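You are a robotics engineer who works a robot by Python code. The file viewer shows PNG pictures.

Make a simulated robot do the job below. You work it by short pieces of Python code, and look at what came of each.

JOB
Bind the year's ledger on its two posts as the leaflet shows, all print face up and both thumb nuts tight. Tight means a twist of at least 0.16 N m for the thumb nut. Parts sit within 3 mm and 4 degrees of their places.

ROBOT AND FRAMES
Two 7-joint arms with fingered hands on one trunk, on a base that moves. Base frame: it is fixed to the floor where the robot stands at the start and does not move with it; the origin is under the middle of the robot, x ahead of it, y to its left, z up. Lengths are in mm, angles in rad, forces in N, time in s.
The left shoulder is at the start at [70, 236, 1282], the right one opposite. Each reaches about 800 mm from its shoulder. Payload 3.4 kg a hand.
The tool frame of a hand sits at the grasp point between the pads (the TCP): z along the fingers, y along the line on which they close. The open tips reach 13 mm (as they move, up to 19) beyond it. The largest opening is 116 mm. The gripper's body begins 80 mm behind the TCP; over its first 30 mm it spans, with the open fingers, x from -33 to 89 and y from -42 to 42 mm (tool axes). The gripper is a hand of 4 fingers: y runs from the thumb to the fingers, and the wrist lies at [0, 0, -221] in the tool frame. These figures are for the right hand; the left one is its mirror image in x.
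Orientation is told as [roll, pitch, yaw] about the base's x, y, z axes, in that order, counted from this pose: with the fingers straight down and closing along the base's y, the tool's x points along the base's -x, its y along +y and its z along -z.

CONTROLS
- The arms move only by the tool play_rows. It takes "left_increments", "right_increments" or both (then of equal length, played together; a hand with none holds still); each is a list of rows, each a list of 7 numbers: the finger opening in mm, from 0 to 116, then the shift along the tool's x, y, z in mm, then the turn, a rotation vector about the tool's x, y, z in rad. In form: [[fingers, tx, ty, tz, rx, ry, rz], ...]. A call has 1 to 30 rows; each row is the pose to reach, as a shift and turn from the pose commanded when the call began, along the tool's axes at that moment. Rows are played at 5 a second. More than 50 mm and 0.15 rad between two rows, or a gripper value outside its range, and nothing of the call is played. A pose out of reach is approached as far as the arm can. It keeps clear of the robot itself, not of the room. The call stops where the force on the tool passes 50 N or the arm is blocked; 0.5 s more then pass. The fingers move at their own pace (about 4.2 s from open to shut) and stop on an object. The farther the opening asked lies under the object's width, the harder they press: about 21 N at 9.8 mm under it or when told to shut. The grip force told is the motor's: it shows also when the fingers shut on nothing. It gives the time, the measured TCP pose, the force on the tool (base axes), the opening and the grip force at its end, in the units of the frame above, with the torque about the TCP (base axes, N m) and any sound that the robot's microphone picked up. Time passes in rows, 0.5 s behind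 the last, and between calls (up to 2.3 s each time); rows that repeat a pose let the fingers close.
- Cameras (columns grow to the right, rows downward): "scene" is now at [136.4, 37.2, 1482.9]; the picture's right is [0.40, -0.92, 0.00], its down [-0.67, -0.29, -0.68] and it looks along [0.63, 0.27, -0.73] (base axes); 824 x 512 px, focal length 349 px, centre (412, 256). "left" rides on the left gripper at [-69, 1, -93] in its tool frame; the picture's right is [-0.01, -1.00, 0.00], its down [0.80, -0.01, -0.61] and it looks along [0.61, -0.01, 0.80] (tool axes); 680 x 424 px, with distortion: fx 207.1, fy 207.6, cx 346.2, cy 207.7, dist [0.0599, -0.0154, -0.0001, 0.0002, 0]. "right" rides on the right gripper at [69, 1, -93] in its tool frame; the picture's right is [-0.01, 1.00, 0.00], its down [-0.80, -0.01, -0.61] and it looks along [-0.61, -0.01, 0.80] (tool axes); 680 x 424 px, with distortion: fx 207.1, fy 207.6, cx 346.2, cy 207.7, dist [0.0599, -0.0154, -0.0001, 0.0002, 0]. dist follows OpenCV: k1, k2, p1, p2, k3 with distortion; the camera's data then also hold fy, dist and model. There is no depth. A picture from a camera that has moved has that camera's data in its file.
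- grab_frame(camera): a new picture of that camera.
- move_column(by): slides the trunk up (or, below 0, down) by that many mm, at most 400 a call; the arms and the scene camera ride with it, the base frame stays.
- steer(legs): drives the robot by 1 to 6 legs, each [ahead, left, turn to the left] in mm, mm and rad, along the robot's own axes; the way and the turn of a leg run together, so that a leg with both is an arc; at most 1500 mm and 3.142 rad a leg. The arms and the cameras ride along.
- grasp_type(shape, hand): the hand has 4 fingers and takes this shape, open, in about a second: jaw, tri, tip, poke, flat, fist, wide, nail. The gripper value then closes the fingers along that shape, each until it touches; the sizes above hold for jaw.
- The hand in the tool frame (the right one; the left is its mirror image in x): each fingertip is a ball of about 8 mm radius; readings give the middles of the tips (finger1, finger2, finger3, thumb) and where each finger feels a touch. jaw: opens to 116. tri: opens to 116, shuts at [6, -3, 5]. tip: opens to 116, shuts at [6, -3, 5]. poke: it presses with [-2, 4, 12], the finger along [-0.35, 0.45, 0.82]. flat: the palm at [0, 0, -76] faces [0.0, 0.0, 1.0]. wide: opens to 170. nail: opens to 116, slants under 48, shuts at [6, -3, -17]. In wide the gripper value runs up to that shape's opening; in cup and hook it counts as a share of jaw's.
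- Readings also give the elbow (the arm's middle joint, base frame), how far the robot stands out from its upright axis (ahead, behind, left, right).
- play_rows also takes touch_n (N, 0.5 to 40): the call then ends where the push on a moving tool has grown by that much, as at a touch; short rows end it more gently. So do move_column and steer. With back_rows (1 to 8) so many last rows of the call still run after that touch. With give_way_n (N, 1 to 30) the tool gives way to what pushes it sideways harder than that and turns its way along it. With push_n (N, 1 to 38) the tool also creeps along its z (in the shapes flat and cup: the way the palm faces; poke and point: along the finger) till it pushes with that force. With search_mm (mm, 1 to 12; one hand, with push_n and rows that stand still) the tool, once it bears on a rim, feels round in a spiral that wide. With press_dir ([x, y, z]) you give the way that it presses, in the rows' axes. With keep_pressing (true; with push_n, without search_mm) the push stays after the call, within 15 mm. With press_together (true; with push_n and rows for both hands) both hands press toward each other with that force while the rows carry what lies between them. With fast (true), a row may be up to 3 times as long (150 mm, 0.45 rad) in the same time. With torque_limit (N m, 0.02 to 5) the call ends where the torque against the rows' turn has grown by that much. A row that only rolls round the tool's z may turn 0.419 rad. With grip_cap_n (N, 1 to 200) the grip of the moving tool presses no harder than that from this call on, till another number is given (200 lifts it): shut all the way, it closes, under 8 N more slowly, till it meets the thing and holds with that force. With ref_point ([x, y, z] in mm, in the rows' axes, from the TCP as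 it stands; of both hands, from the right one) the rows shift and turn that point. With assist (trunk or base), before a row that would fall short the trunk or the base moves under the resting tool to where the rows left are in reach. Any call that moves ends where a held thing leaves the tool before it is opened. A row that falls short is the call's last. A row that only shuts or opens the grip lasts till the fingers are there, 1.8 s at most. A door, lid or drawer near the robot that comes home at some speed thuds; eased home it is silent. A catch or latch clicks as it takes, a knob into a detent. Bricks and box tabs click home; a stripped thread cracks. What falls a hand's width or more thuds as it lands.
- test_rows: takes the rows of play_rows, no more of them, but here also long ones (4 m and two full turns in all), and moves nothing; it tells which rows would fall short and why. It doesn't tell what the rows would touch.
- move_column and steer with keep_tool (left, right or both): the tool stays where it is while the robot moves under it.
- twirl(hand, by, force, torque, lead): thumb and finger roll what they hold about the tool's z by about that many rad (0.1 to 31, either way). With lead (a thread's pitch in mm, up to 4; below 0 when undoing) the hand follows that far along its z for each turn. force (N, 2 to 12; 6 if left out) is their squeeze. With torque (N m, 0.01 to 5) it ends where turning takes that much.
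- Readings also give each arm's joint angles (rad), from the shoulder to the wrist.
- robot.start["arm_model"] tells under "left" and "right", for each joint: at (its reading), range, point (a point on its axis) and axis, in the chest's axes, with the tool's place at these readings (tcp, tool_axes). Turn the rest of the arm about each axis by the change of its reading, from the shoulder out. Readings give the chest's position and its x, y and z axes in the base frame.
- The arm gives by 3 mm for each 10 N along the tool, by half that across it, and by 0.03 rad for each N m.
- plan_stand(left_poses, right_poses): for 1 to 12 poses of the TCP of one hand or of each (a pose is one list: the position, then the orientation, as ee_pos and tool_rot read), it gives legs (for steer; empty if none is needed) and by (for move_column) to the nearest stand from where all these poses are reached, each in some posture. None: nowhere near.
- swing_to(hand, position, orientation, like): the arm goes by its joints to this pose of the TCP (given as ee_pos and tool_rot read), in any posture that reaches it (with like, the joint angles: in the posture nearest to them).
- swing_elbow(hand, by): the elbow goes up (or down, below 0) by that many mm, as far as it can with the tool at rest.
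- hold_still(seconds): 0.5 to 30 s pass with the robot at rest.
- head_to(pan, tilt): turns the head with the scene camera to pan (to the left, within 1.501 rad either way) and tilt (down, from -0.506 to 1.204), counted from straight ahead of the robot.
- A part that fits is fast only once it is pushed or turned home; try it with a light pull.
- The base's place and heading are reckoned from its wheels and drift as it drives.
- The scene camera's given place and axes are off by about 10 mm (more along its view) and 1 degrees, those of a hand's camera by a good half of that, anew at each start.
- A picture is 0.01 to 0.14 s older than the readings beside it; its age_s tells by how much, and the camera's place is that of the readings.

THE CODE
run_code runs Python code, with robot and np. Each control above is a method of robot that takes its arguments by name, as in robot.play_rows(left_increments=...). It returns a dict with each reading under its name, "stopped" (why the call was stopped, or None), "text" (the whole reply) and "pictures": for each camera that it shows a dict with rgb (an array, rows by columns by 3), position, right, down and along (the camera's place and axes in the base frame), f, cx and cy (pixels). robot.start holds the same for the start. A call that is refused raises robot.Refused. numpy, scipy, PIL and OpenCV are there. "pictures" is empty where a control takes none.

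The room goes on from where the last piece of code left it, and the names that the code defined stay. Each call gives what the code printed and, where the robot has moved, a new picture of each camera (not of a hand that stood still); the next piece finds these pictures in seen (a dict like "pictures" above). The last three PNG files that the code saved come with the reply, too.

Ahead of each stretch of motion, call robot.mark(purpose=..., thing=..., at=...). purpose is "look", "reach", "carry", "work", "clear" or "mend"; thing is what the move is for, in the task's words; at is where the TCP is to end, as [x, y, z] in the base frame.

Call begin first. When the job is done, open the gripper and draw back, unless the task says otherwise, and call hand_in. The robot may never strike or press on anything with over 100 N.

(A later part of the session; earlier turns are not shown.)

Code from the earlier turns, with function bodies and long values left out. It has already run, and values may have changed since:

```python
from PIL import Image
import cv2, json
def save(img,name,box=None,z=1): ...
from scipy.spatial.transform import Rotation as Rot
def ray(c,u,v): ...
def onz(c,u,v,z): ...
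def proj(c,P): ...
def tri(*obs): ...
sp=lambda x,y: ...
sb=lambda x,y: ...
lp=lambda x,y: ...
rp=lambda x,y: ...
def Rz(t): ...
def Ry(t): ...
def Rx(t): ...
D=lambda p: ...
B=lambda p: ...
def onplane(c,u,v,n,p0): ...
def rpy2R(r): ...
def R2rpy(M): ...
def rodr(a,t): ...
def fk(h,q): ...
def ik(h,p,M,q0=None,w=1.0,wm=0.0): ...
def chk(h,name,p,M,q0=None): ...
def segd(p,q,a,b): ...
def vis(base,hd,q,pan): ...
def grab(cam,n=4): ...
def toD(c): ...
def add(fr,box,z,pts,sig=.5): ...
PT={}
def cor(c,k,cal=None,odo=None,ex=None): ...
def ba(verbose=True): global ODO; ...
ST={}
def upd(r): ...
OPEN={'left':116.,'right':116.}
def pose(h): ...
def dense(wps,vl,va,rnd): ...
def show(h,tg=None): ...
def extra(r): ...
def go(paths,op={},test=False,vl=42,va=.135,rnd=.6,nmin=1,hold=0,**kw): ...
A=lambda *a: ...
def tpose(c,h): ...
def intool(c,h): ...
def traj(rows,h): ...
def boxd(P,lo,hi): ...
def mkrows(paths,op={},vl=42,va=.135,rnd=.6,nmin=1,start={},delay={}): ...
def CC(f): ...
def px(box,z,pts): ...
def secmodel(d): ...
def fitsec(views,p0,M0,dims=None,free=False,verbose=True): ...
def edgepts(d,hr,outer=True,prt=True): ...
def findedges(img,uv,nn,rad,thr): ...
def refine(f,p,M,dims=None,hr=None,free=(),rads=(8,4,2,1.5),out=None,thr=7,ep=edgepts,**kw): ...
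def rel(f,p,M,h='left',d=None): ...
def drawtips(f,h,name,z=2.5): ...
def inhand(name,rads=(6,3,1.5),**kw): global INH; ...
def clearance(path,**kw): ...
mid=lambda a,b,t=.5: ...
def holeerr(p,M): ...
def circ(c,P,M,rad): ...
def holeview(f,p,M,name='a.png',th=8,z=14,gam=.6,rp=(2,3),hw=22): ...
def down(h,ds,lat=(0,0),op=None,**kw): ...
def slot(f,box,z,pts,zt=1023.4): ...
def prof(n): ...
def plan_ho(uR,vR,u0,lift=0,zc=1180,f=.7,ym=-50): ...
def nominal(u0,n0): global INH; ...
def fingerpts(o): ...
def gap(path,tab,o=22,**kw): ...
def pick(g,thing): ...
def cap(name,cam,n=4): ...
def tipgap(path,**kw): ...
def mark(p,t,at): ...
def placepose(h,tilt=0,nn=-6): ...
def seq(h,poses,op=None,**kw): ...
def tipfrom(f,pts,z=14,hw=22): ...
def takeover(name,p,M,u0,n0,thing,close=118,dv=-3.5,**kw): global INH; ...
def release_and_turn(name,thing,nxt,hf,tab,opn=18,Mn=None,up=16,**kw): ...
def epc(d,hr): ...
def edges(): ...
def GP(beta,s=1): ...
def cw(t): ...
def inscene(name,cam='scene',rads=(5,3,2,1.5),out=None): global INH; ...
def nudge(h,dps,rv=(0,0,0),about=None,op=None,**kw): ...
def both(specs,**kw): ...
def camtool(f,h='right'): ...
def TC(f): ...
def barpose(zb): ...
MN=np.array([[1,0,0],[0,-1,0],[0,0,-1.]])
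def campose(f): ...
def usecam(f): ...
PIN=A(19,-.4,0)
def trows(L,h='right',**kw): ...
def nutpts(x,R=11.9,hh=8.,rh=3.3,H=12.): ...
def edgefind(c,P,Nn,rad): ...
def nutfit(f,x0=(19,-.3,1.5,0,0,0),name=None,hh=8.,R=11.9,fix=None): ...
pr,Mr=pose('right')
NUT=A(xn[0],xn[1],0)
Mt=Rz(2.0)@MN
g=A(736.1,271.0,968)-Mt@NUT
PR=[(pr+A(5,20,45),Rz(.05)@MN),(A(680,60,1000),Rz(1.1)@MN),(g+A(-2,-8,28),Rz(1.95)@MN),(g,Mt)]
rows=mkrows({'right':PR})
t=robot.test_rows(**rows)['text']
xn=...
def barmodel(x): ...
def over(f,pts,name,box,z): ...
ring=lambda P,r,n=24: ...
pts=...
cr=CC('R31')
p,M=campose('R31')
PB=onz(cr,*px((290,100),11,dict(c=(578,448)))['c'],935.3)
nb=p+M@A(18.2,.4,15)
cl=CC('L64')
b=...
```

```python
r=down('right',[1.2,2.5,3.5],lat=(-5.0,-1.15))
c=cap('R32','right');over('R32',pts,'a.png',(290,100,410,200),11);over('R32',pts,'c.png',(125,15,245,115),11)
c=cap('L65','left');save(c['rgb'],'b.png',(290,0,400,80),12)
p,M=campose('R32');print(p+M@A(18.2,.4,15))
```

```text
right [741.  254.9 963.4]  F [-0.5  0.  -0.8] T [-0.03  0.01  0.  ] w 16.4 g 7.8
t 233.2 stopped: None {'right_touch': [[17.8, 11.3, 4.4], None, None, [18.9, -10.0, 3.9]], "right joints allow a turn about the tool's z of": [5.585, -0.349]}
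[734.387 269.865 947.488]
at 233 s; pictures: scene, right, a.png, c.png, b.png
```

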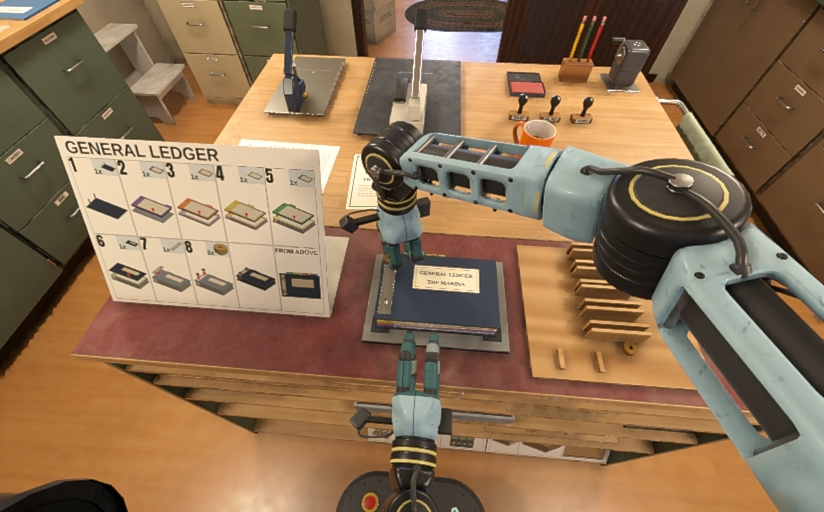

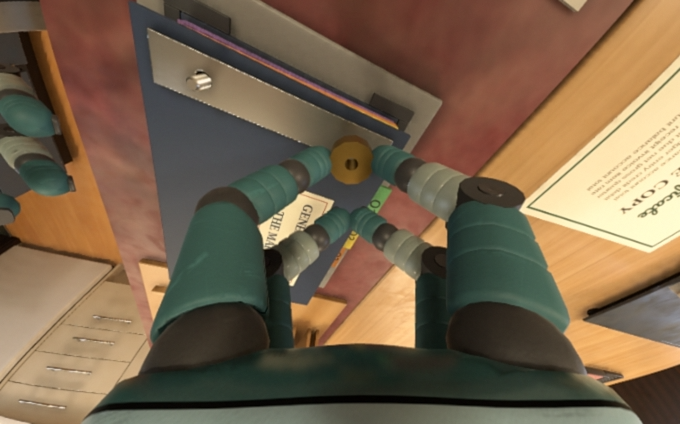

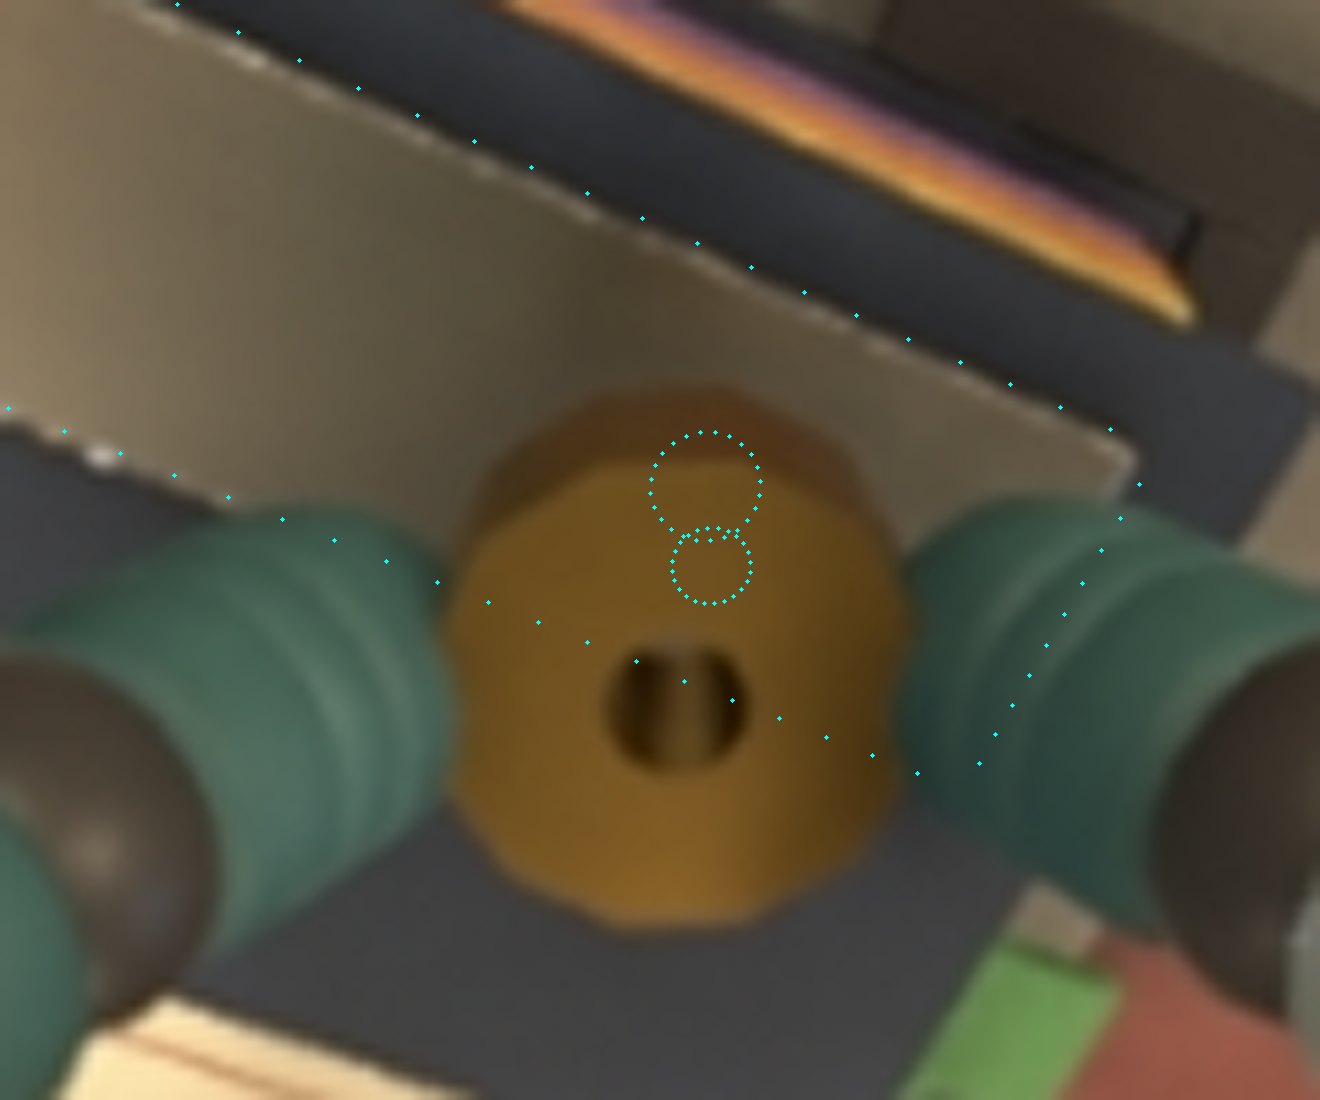

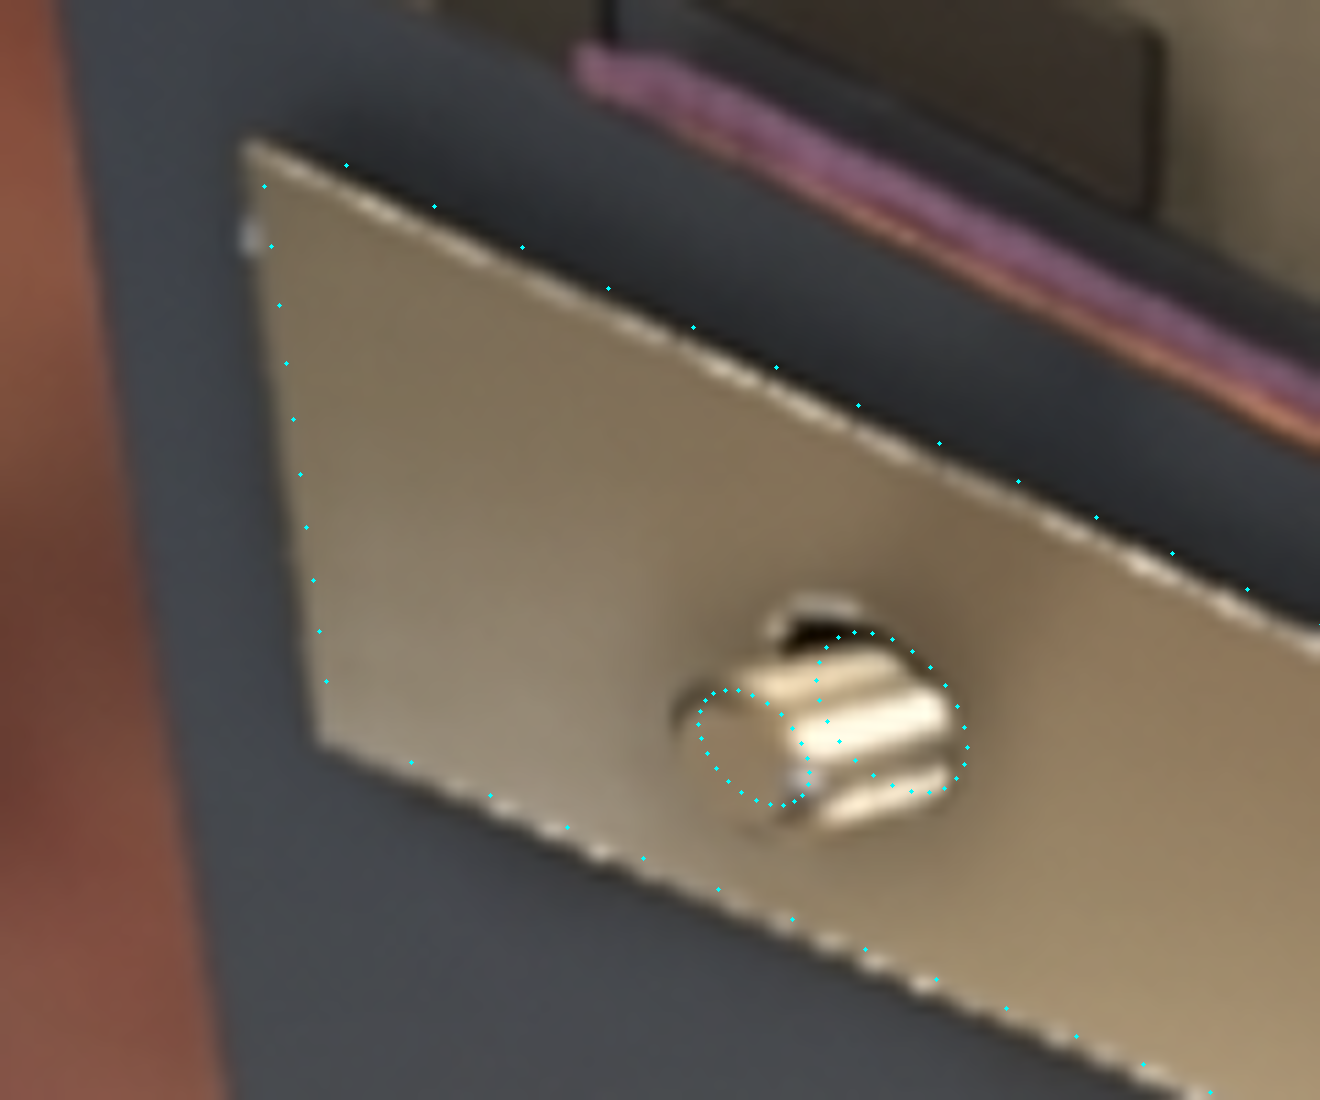

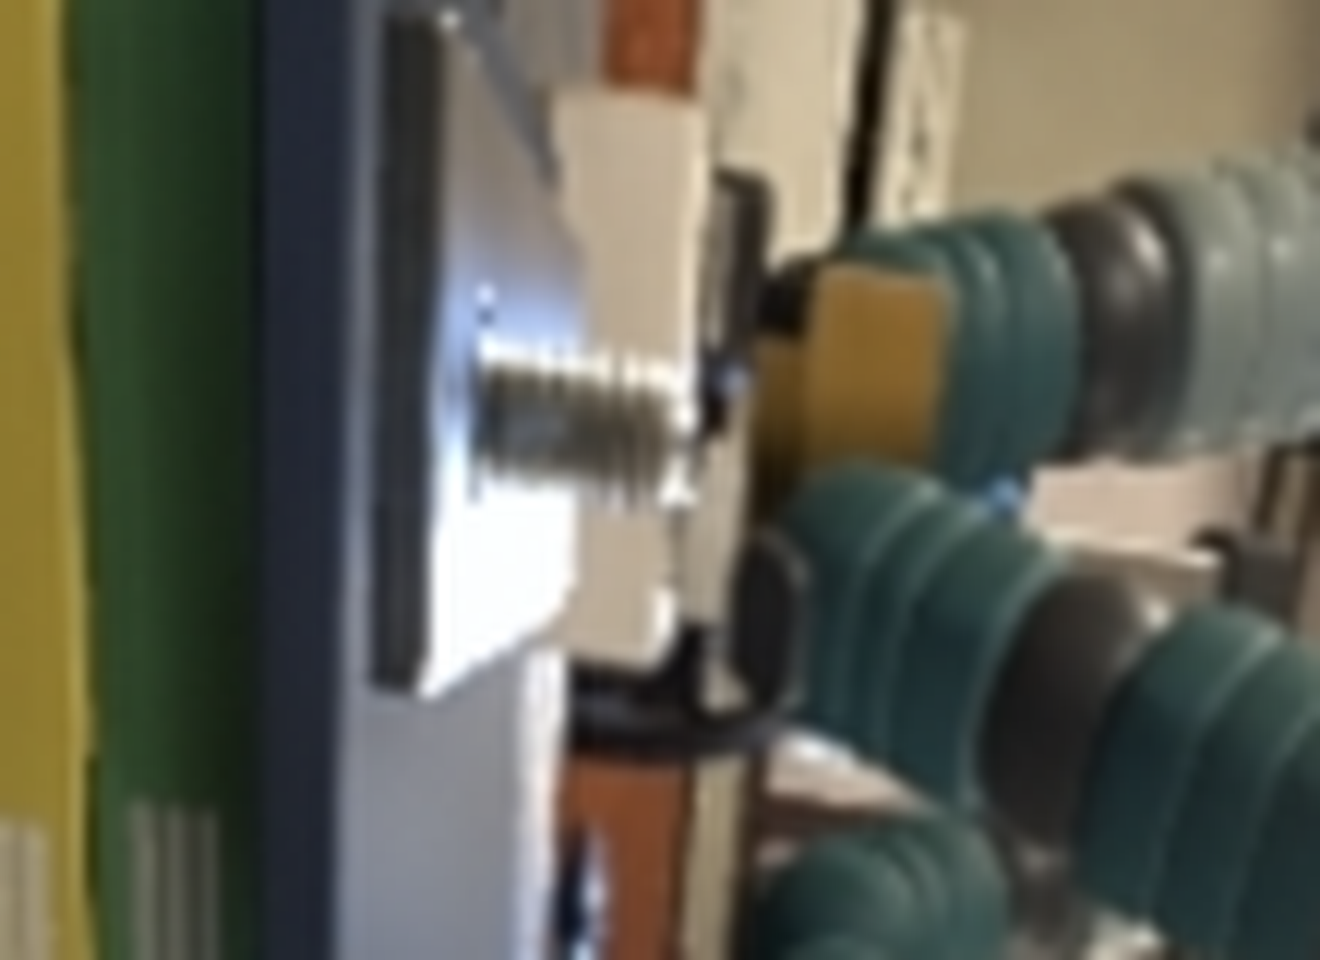

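```python
K1=onz(CC('R31'),*px((290,100),11,dict(c=(1022,410)))['c'],935.3);K2=onz(CC('R32'),*px((290,100),11,dict(c=(1141,452)))['c'],935.3)
print(K1,K2,K1-PB);p,M=campose('R32');nb=p+M@A(18.2,.4,15);print('err',K2-(K1-PB)-nb)
cl=CC('L64');b=px((290,0),12,dict(h1=(820,265),h2=(950,280),c1=(752,337),c2=(812,338),c3=(745,450)))
for k in b: print(k,onplane(cl,*b[k],A(1,0,0),A(735.5,0,0)).round(1))
print(cl['position'])
```

```text
[757.04 283.61 935.3 ] [756.669 282.375 935.3  ] [21.625 11.464  0.   ]
err [  0.657   1.045 -12.188]
h1 [735.5 282.2 952.6]
h2 [735.5 282.4 962.1]
c1 [735.5 277.9 948.2]
c2 [735.5 278.3 952.6]
c3 [735.5 271.7 948.5]
[488.629 266.492 947.532]
at 233 s; pictures: none, as the robot has not moved
```

```python
r=down('right',[1,2,2.7,3.3,3.9,4.5,5.1,5.7,6.3],lat=(.55,.1),touch_n=2)
c=cap('R33','right');over('R33',pts,'a.png',(290,100,410,200),11)
c=cap('L66','left');save(c['rgb'],'b.png',(290,0,400,80),12)
xn=nutfit('R33',xn,hh=9);p,M=campose('R33');print(p,p+M@A(18.2,.4,15))
```

```text
right [741.7 254.1 956.9]  F [ 0.8  1.3 -0.4] T [ 0.04  0.02 -0.01] w 16.4 g 8.1
t 235.7 stopped: None {'right_touch': [[17.8, 11.6, 4.2], None, None, [19.4, -10.2, 4.2]], "right joints allow a turn about the tool's z of": [5.585, -0.349]}
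R33 [17.957  0.659  2.239 -0.01   0.01  -0.034] rms 0.16
[742.19  253.853 954.625] [735.063 270.538 939.551]
at 236 s; pictures: scene, right, a.png, b.png
```

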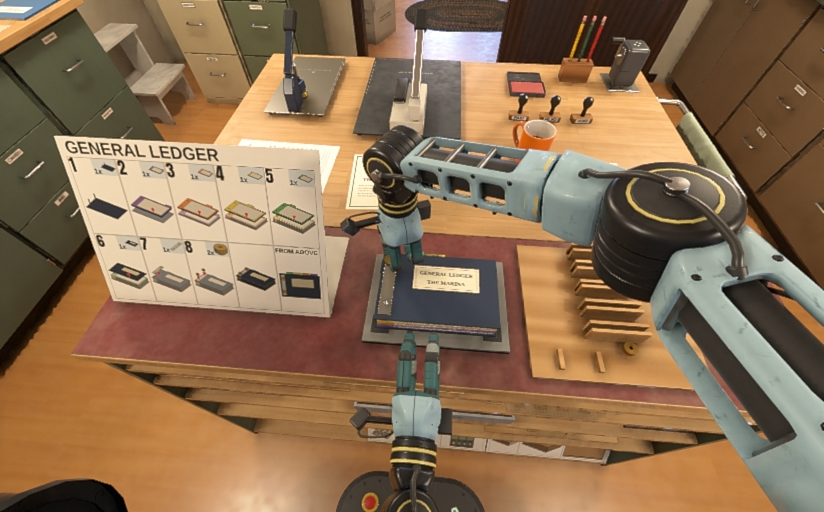

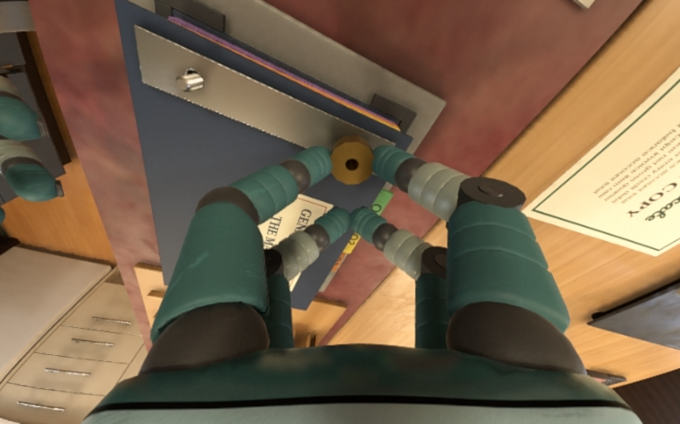

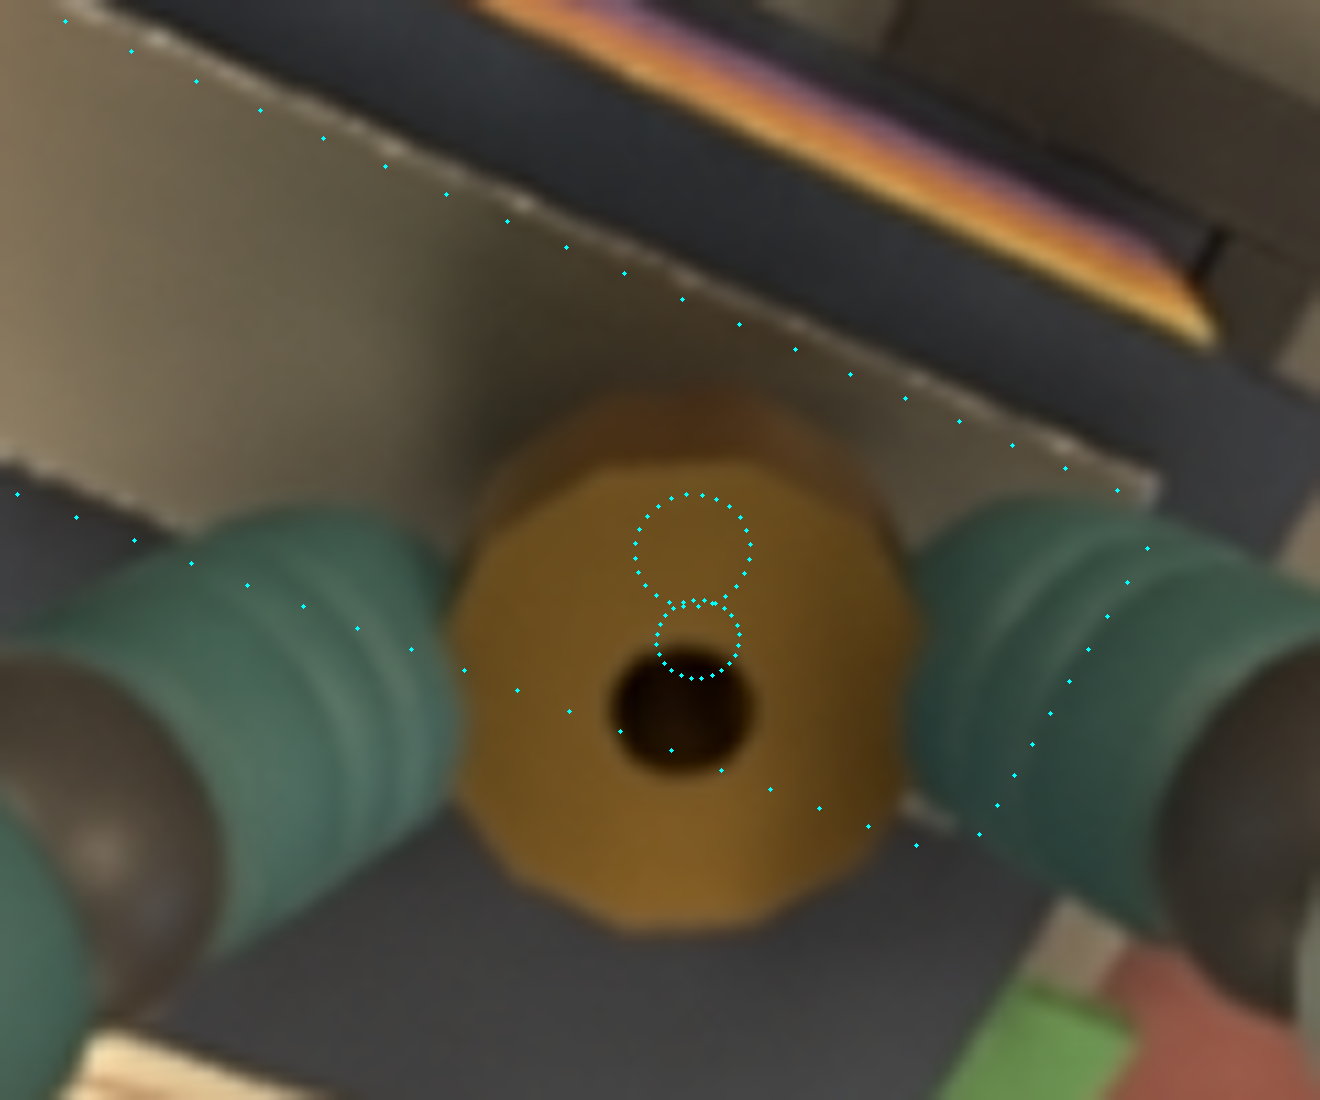

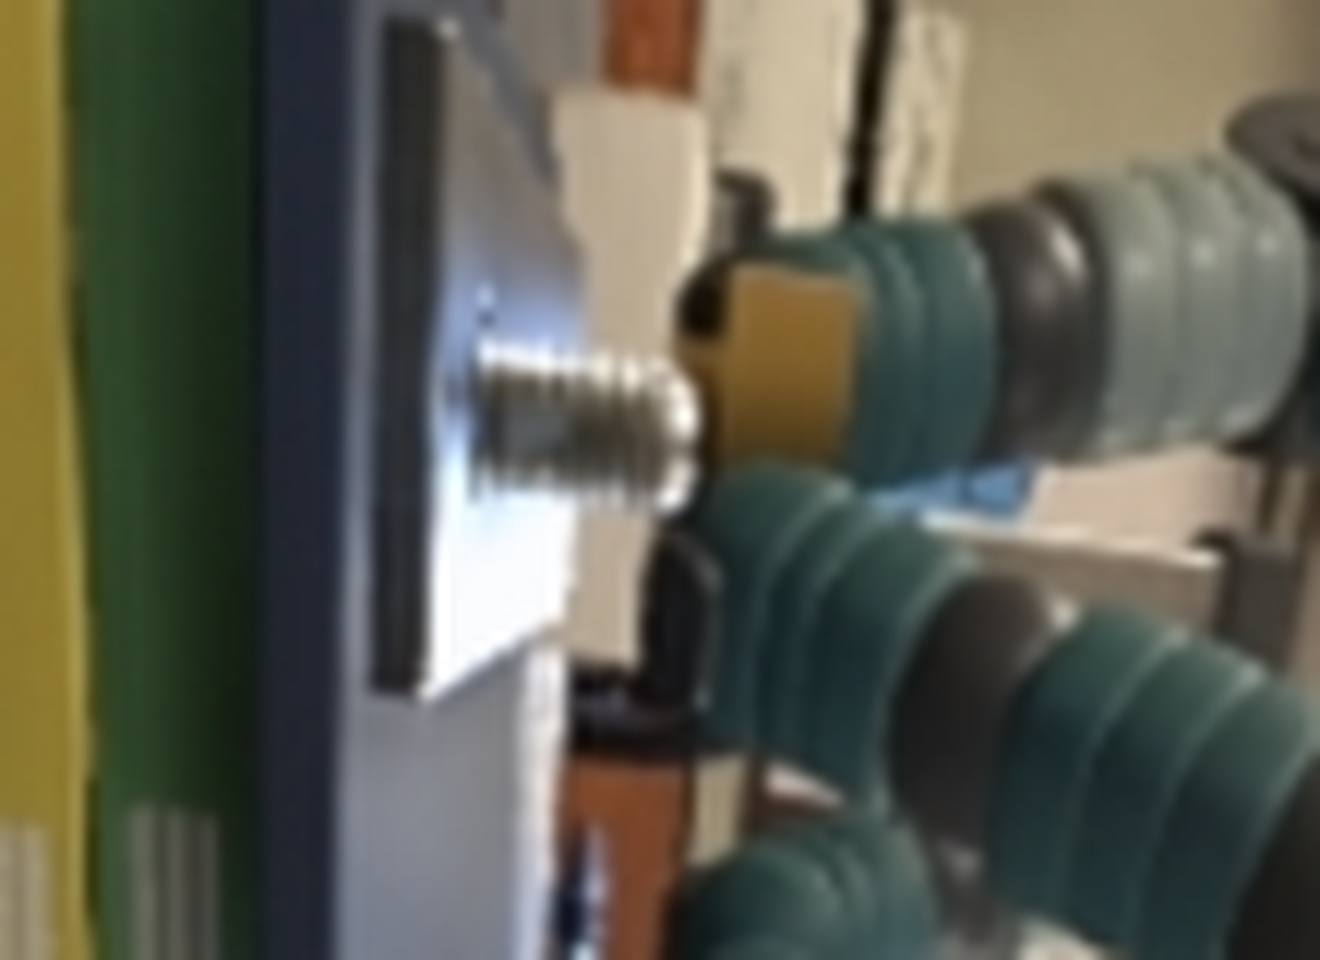

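```python
def nutz(f,X=736,rows=(24,27),lo=335,hi=385):
    c=CC('L64');im=CC(f)['rgb'].astype(float);g=im[rows[0]:rows[1],lo:hi].mean(0);s=g[:,0]-g[:,2];s=s/(g.sum(1)+30)
    xs=np.arange(0,hi-lo-1,.05);v=np.interp(xs,np.arange(hi-lo),s);k=xs[v>v.max()*.62]
    return [round(float(onplane(c,lo+u,np.mean(rows)-.5,A(1,0,0),A(X,0,0))[2]+.7),2) for u in(k[0],k[-1])]
r=down('right',[.5,1,1.5,2,2.5,3,3.5],lat=(.3,.25),touch_n=2)
c=cap('R34','right');c=cap('L67','left');save(c['rgb'],'b.png',(290,0,400,80),12)
xn=nutfit('R34',xn,hh=9)
for f in('L64','L65','L66','L67'): print(f,nutz(f))
```

```text
right [743.1 253.5 951.8]  F [-0.4 -1.2 -0.9] T [0.01 0.01 0.03] w 16.2 g 8.0
t 237.7 stopped: stopped in row 7 (right hand): the force on the tool changed by as much as was asked; the commanded pose now lies on the row's line, as far along as the tool got {'right_touch': [[18.0, 12.0, 3.7], None, None, [18.9, -9.9, 3.6]], "right joints allow a turn about the tool's z of": [5.585, -0.349], 'stopped in row 7 (right hand)': "the force on the tool changed by as much as was asked; the commanded pose now lies on the row's line, as far along as the tool got"}
R34 [17.816  0.69   2.652 -0.001  0.01  -0.013] rms 0.16
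L64 [953.75, 965.23]
L65 [951.96, 961.91]
L66 [944.61, 955.54]
L67 [940.02, 951.52]
at 238 s; pictures: scene, right, b.png
```

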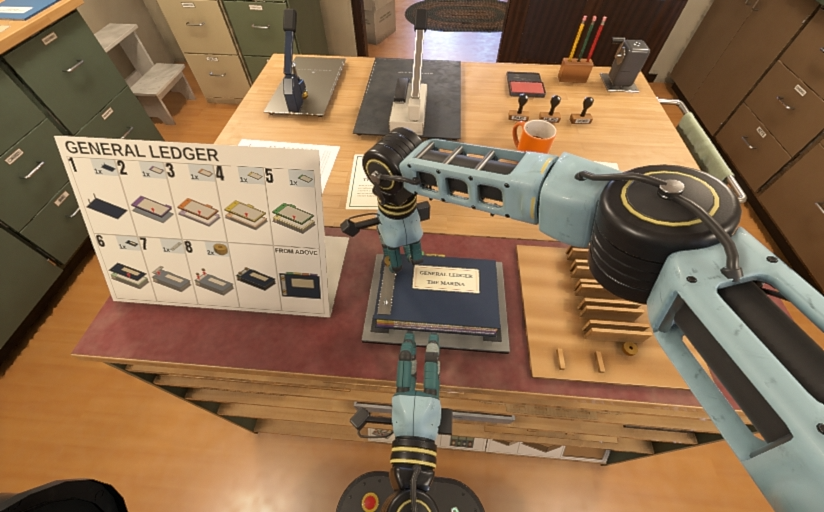

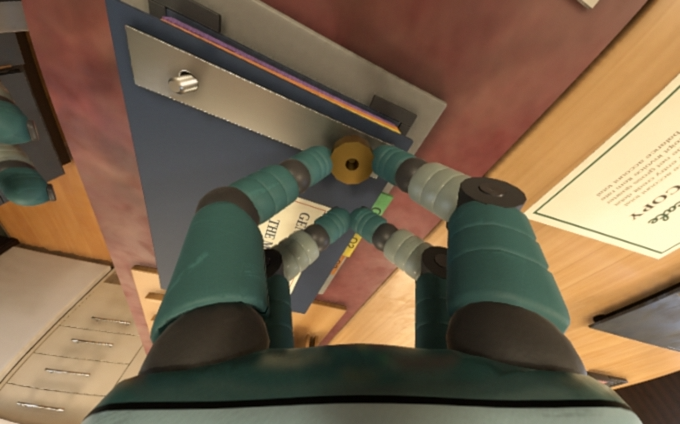

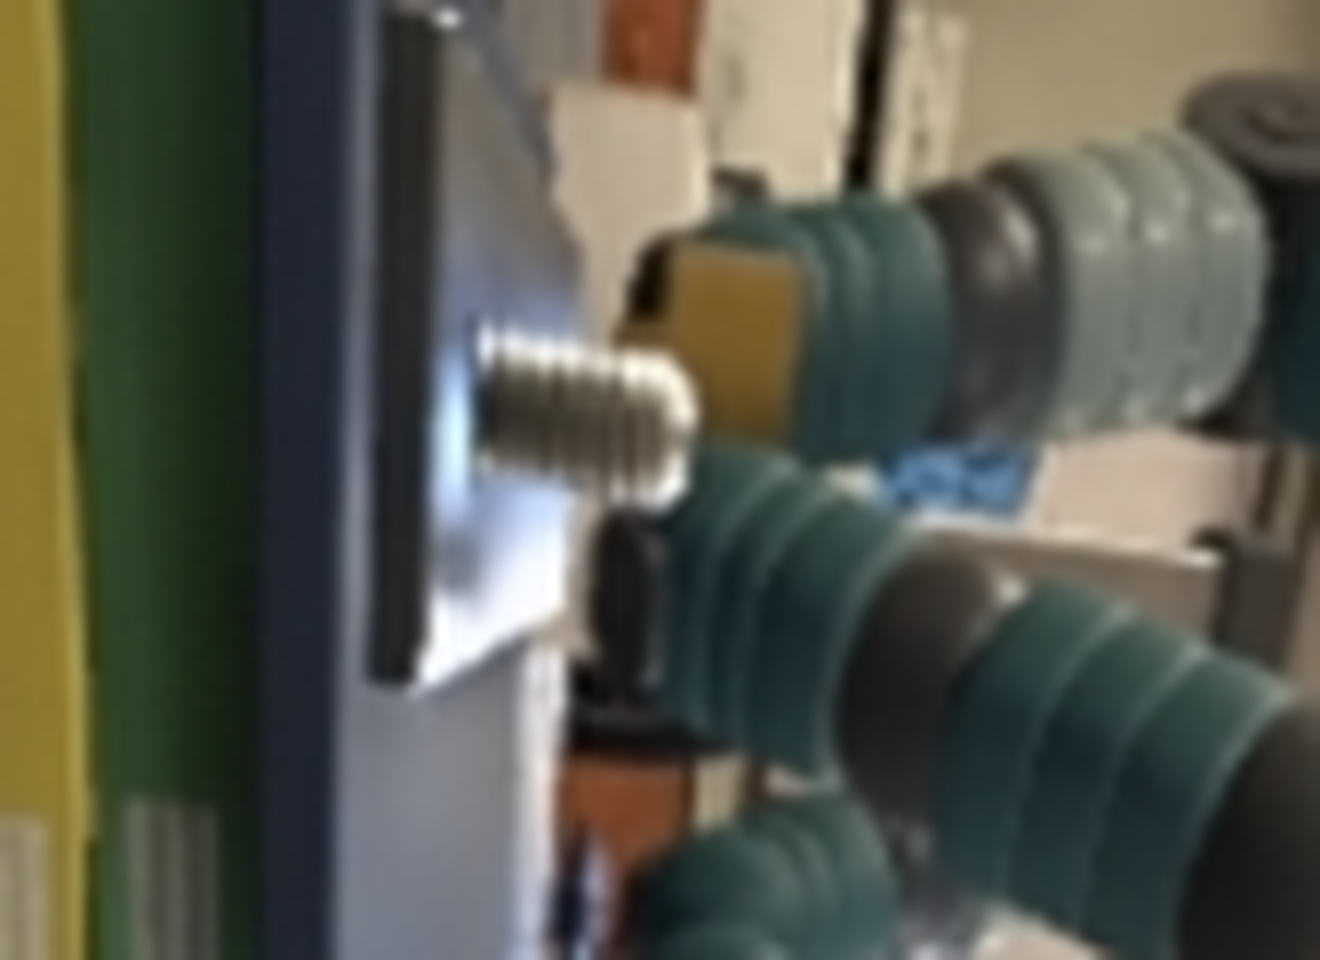

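```python
p0,M0=pose('right');mark('work','thumb nut',p0-[0,0,3])
r=upd(robot.twirl(hand='right',by=0.2,force=6,torque=0.2,lead=1));print(r['text']);OPEN['right']=ST['right_width']
p1,M1=pose('right');print(p0+M0@PIN,p1+M1@PIN,Rot.from_matrix(M0.T@M1).as_rotvec())
c=cap('R35','right');save(c['rgb'],'a.png',(270,110,430,250),8);c=cap('L68','left');save(c['rgb'],'b.png',(290,0,400,80),12);print(nutz('L68'))
```

```text
time: 241.0
left_ee_pos: [455.1, 407.7, 957.3]
left_tool_rot: [-1.553, 0.096, 1.964]
left_ft_force: [0.1, -0.7, 0.1]
left_mean force: [-0.29, -0.1, 0.08]
left_wrist_torque: [-0.01, 0.0, 0.02]
left_width: 12.3
left_grip_force: 0.1
left_shape: jaw
left_fingertips: [[-19.8, 13.9, 3.3], [19.5, 12.8, 3.3], [19.1, -13.8, 5.8], [-18.8, -13.9, 5.3]]
left_joint angles: [-0.539, 0.105, -0.895, 1.833, -2.032, -0.909, -1.286]
left_elbow: [-3.2, 475.5, 1034.8]
right_ee_pos: [586.9, 519.6, 953.1]
right_tool_rot: [-0.007, -0.006, -0.949]
right_ft_force: [-0.2, 0.2, 0.0]
right_mean force: [-1.05, -1.42, -0.34]
right_wrist_torque: [0.0, -0.04, 0.01]
right_width: 24.0
right_grip_force: 0.0
right_shape: tip
right_fingertips: [[18.7, 19.1, 4.0], [-18.5, 10.5, 1.4], [-18.6, -11.4, 1.1], [19.0, -20.9, 5.3]]
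right_joint angles: [1.482, -0.084, -1.819, 0.972, -1.508, 1.33, -2.309]
right_elbow: [520.2, 231.1, 1249.8]
trunk travel left (down, up): [-786.0, 154.0]
robot x, y, heading: [140.0, 271.9, 0.391]
stands out: [569.0, 263.0, 310.0, 293.0]
chest position: [140.4, 274.2, 1280.4]
chest axes: [[0.9232, 0.3843, -0.0017], [-0.3843, 0.9232, -0.0003], [0.0015, 0.0009, 1.0]]
head pan, tilt: [0.082, 0.948]
fingers rolled: 0.209
strokes: 1
[734.969 270.654 951.745] [737.022 272.084 952.989] [ 0.003 -0.002  0.196]
[942.03, 951.48]
at 241 s; pictures: scene, right, a.png, b.png
```

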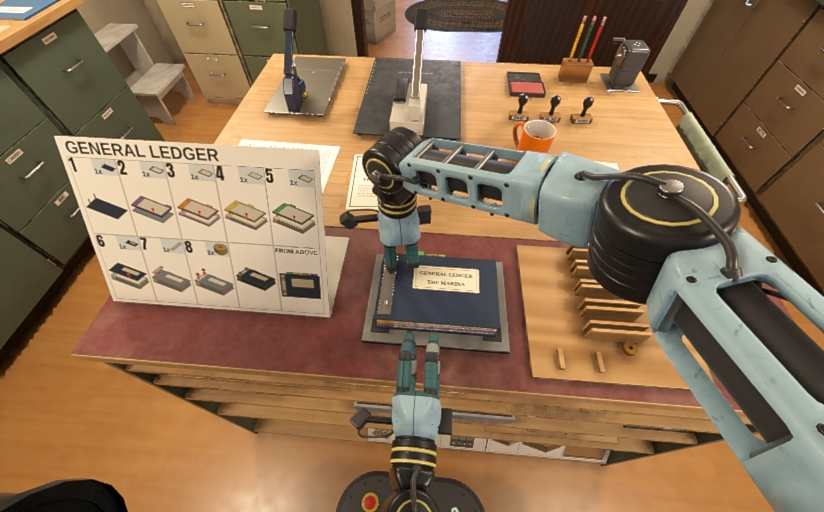

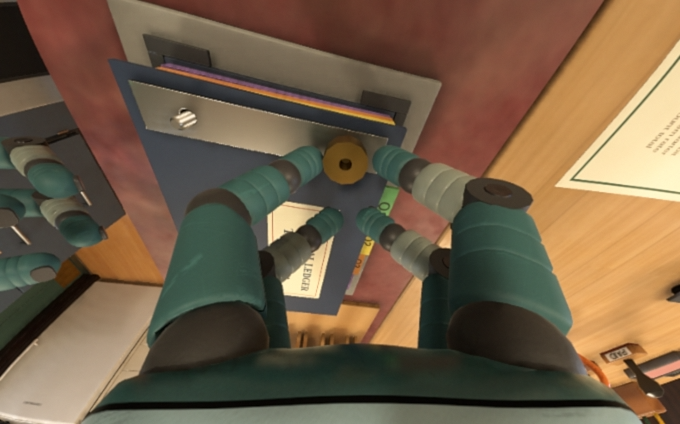

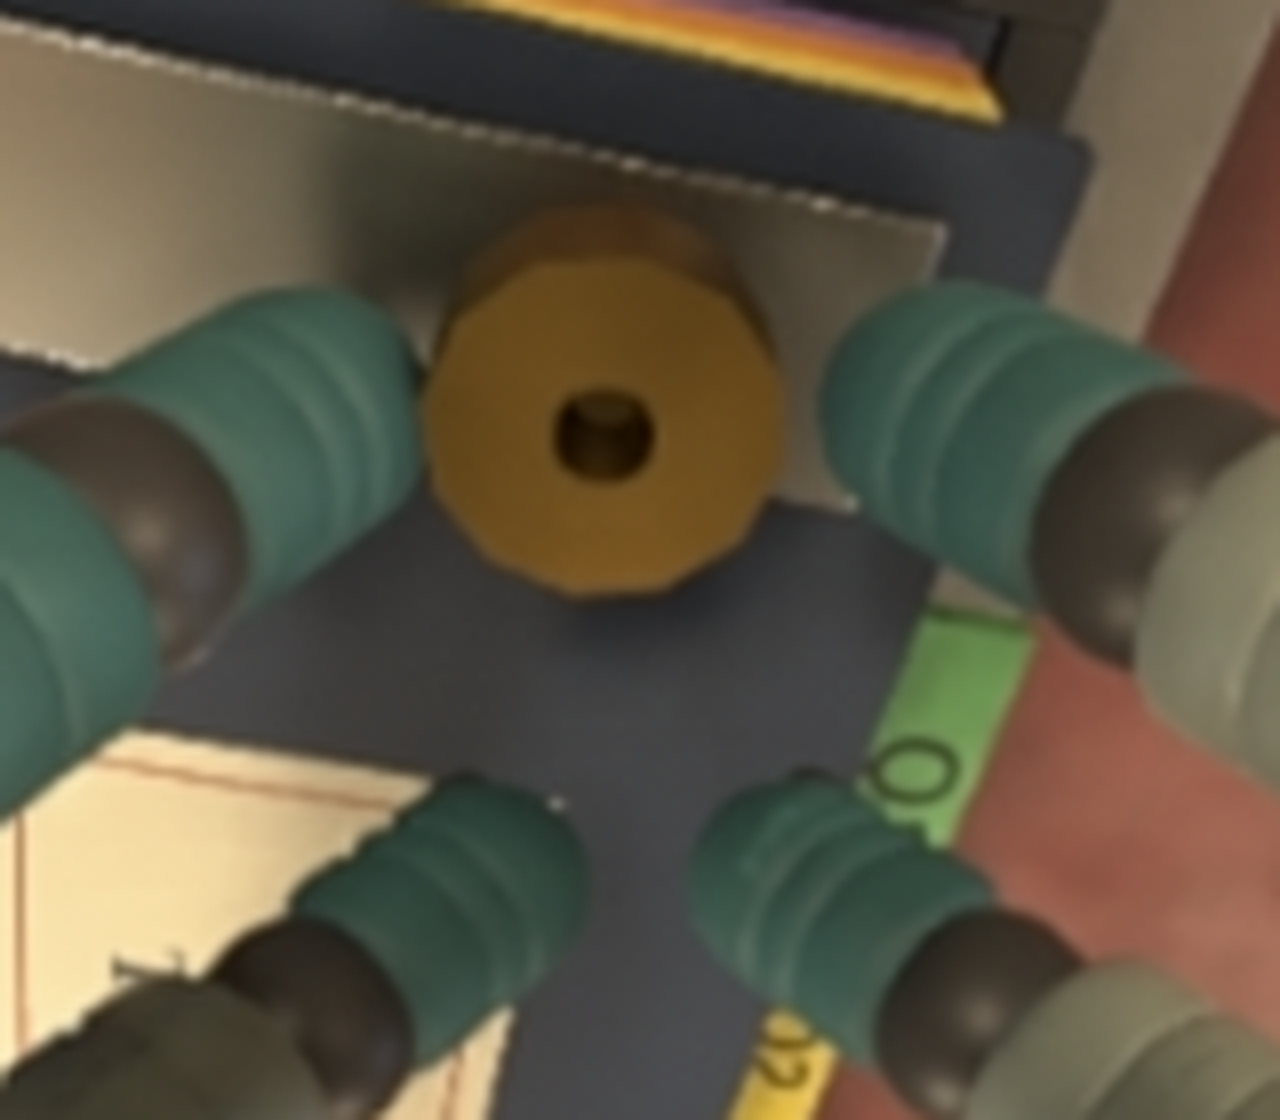

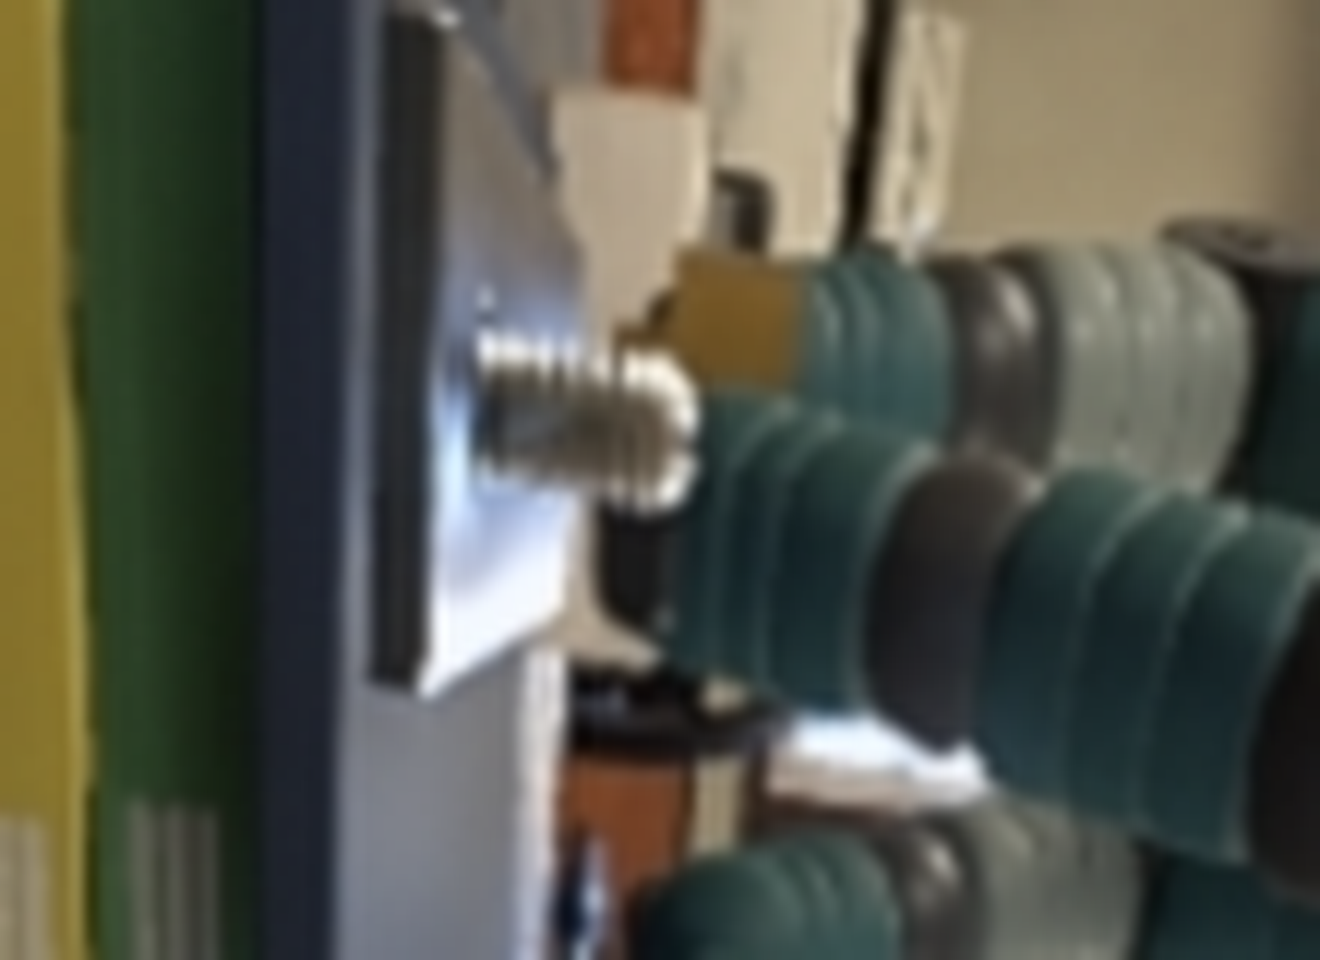

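```python
xn=nutfit('R35',(18,-2.5,2.3,0,0,0),hh=9,name='a.png')
def angs(tot,v=.27):
    n=int(np.ceil(abs(tot)/v))+2;w=np.ones(n);w[0]=w[-1]=.33;w[1]=w[-2]=.67
    return np.cumsum(w)/w.sum()*tot
rows=[[10.,0,0,0,0,0,float(a)] for a in angs(4.9)]
print(len(rows),robot.test_rows(right_increments=rows,ref_point=[19,0,0])['text'])
```

```text
R35 [17.689 -2.707  2.959 -0.011  0.012 -0.063] rms 0.16
21 every row is in reach
right fingertips at the last pose, as now bent (base frame): [[568.0, 553.0, 949.0], [606.0, 561.0, 952.0], [615.0, 541.0, 952.0], [585.0, 516.0, 948.0]]
at 241 s; pictures: scene, a.png
```

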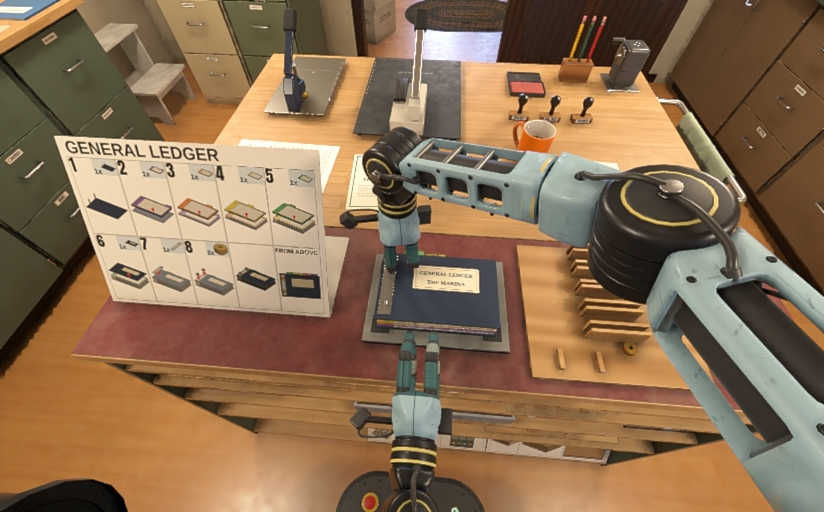

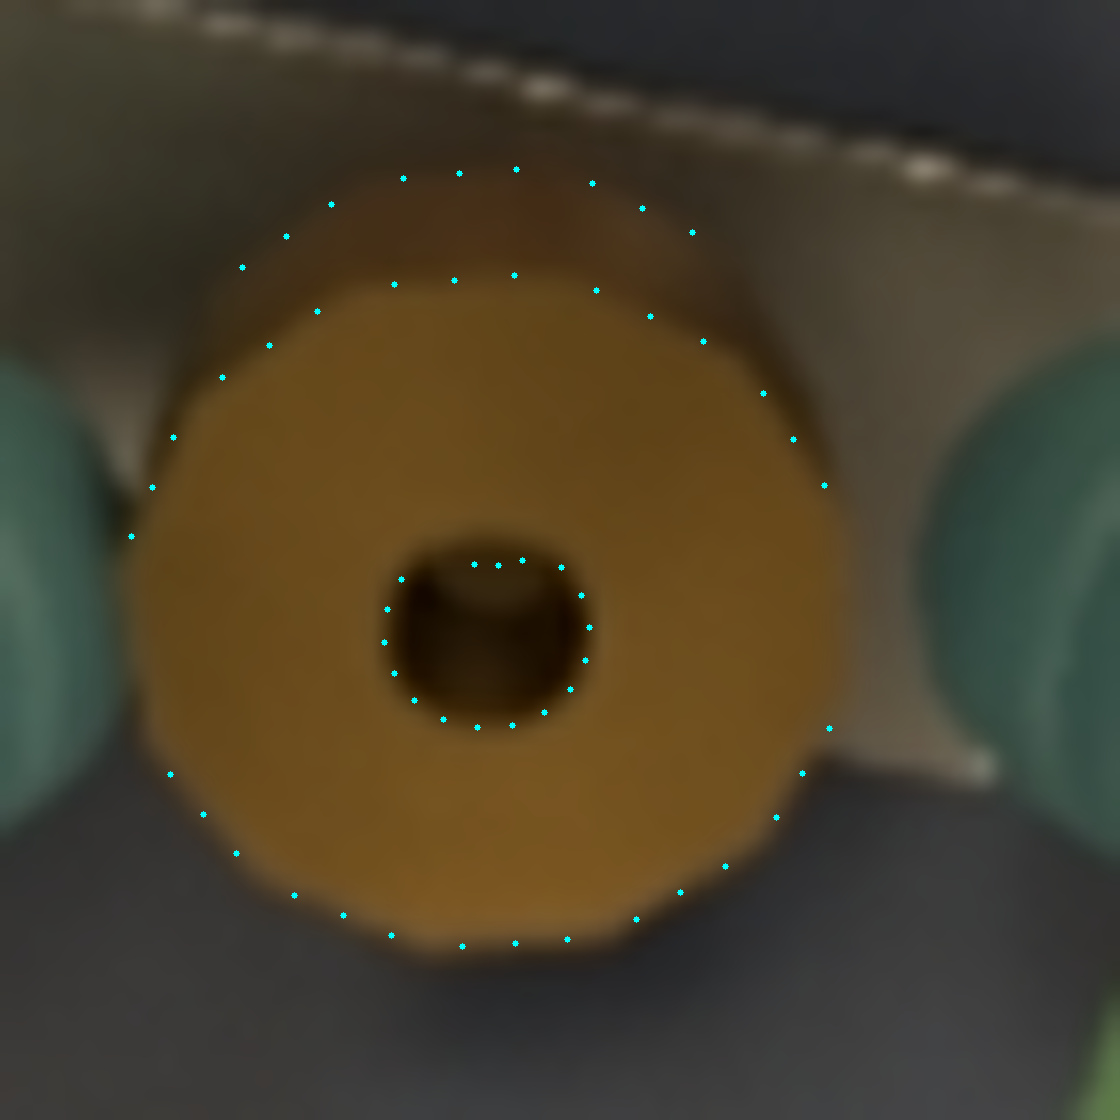

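```python
REF=[19.,0.,0.]
def nut_torque():
    p,M=pose('right');F=M.T@D(ST['right_ft_force']);T=M.T@D(ST['right_wrist_torque'])
    return F.round(1),round(float(T[2]-np.cross(A(*REF)/1000,F)[2]),3)
def stroke(tot,op=10,tl=.15,dz=None,v=.27):
    dz=tot/6.283+.15 if dz is None else dz
    rows=[[op,0,0,dz*a/tot,0,0,a] for a in angs(tot,v)]
    try: r=trows(rows,ref_point=REF,torque_limit=tl)
    except robot.Refused as e:
        print('refused',e);r=trows(rows,ref_point=REF,torque_limit=tl,fast=True)
    print('nut F,T',nut_torque(),ST['right_joint angles']);return r
r=trows([(24,-.4,-1.6,.1),(10,-.6,-2.4,.2),(10,-.6,-2.4,.2),(10,-.6,-2.4,.2)],grip_cap_n=6)
r=stroke(4.9)
c=cap('R36','right');xn=nutfit('R36',(18.5,0,2.3,0,0,0),hh=9);save(c['rgb'],'a.png',(270,110,430,250),8);c=cap('L69','left');save(c['rgb'],'b.png',(290,0,400,80),12);print(nutz('L69'))
```

```text
right [739.2 252.  952.1]  F [ 0.8 -0.1  0.9] T [-0.03  0.01  0.02] w 14.9 g 5.8
t 242.3 stopped: None {'left_mean force': [0.05, 0.02, -0.3], 'right_mean force': [0.51, 0.61, -0.03], 'right_touch': [[17.2, 12.5, 5.1], None, None, [18.7, -10.4, 4.8]], "right joints allow a turn about the tool's z of": [5.236, -0.698]}
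refused row 2 steps farther than a row can; nothing moved
right [754.1 271.3 951.3]  F [-1.1 -0.8 -0.2] T [-0.    0.04  0.05] w 14.5 g 5.9
t 247.0 stopped: None {'right_touch': [[18.4, 11.0, 4.0], None, None, [18.1, -10.8, 5.8]], "right joints allow a turn about the tool's z of": [0.524, -5.411]}
nut F,T (array([ 1.1, -0.8,  0.2]), -0.035) [1.473, -0.211, -1.857, 0.759, -1.445, 1.325, 2.503]
R36 [18.201 -0.438  2.581 -0.006  0.011 -0.081] rms 0.23
[941.9, 950.78]
at 247 s; pictures: scene, right, a.png, b.png
```

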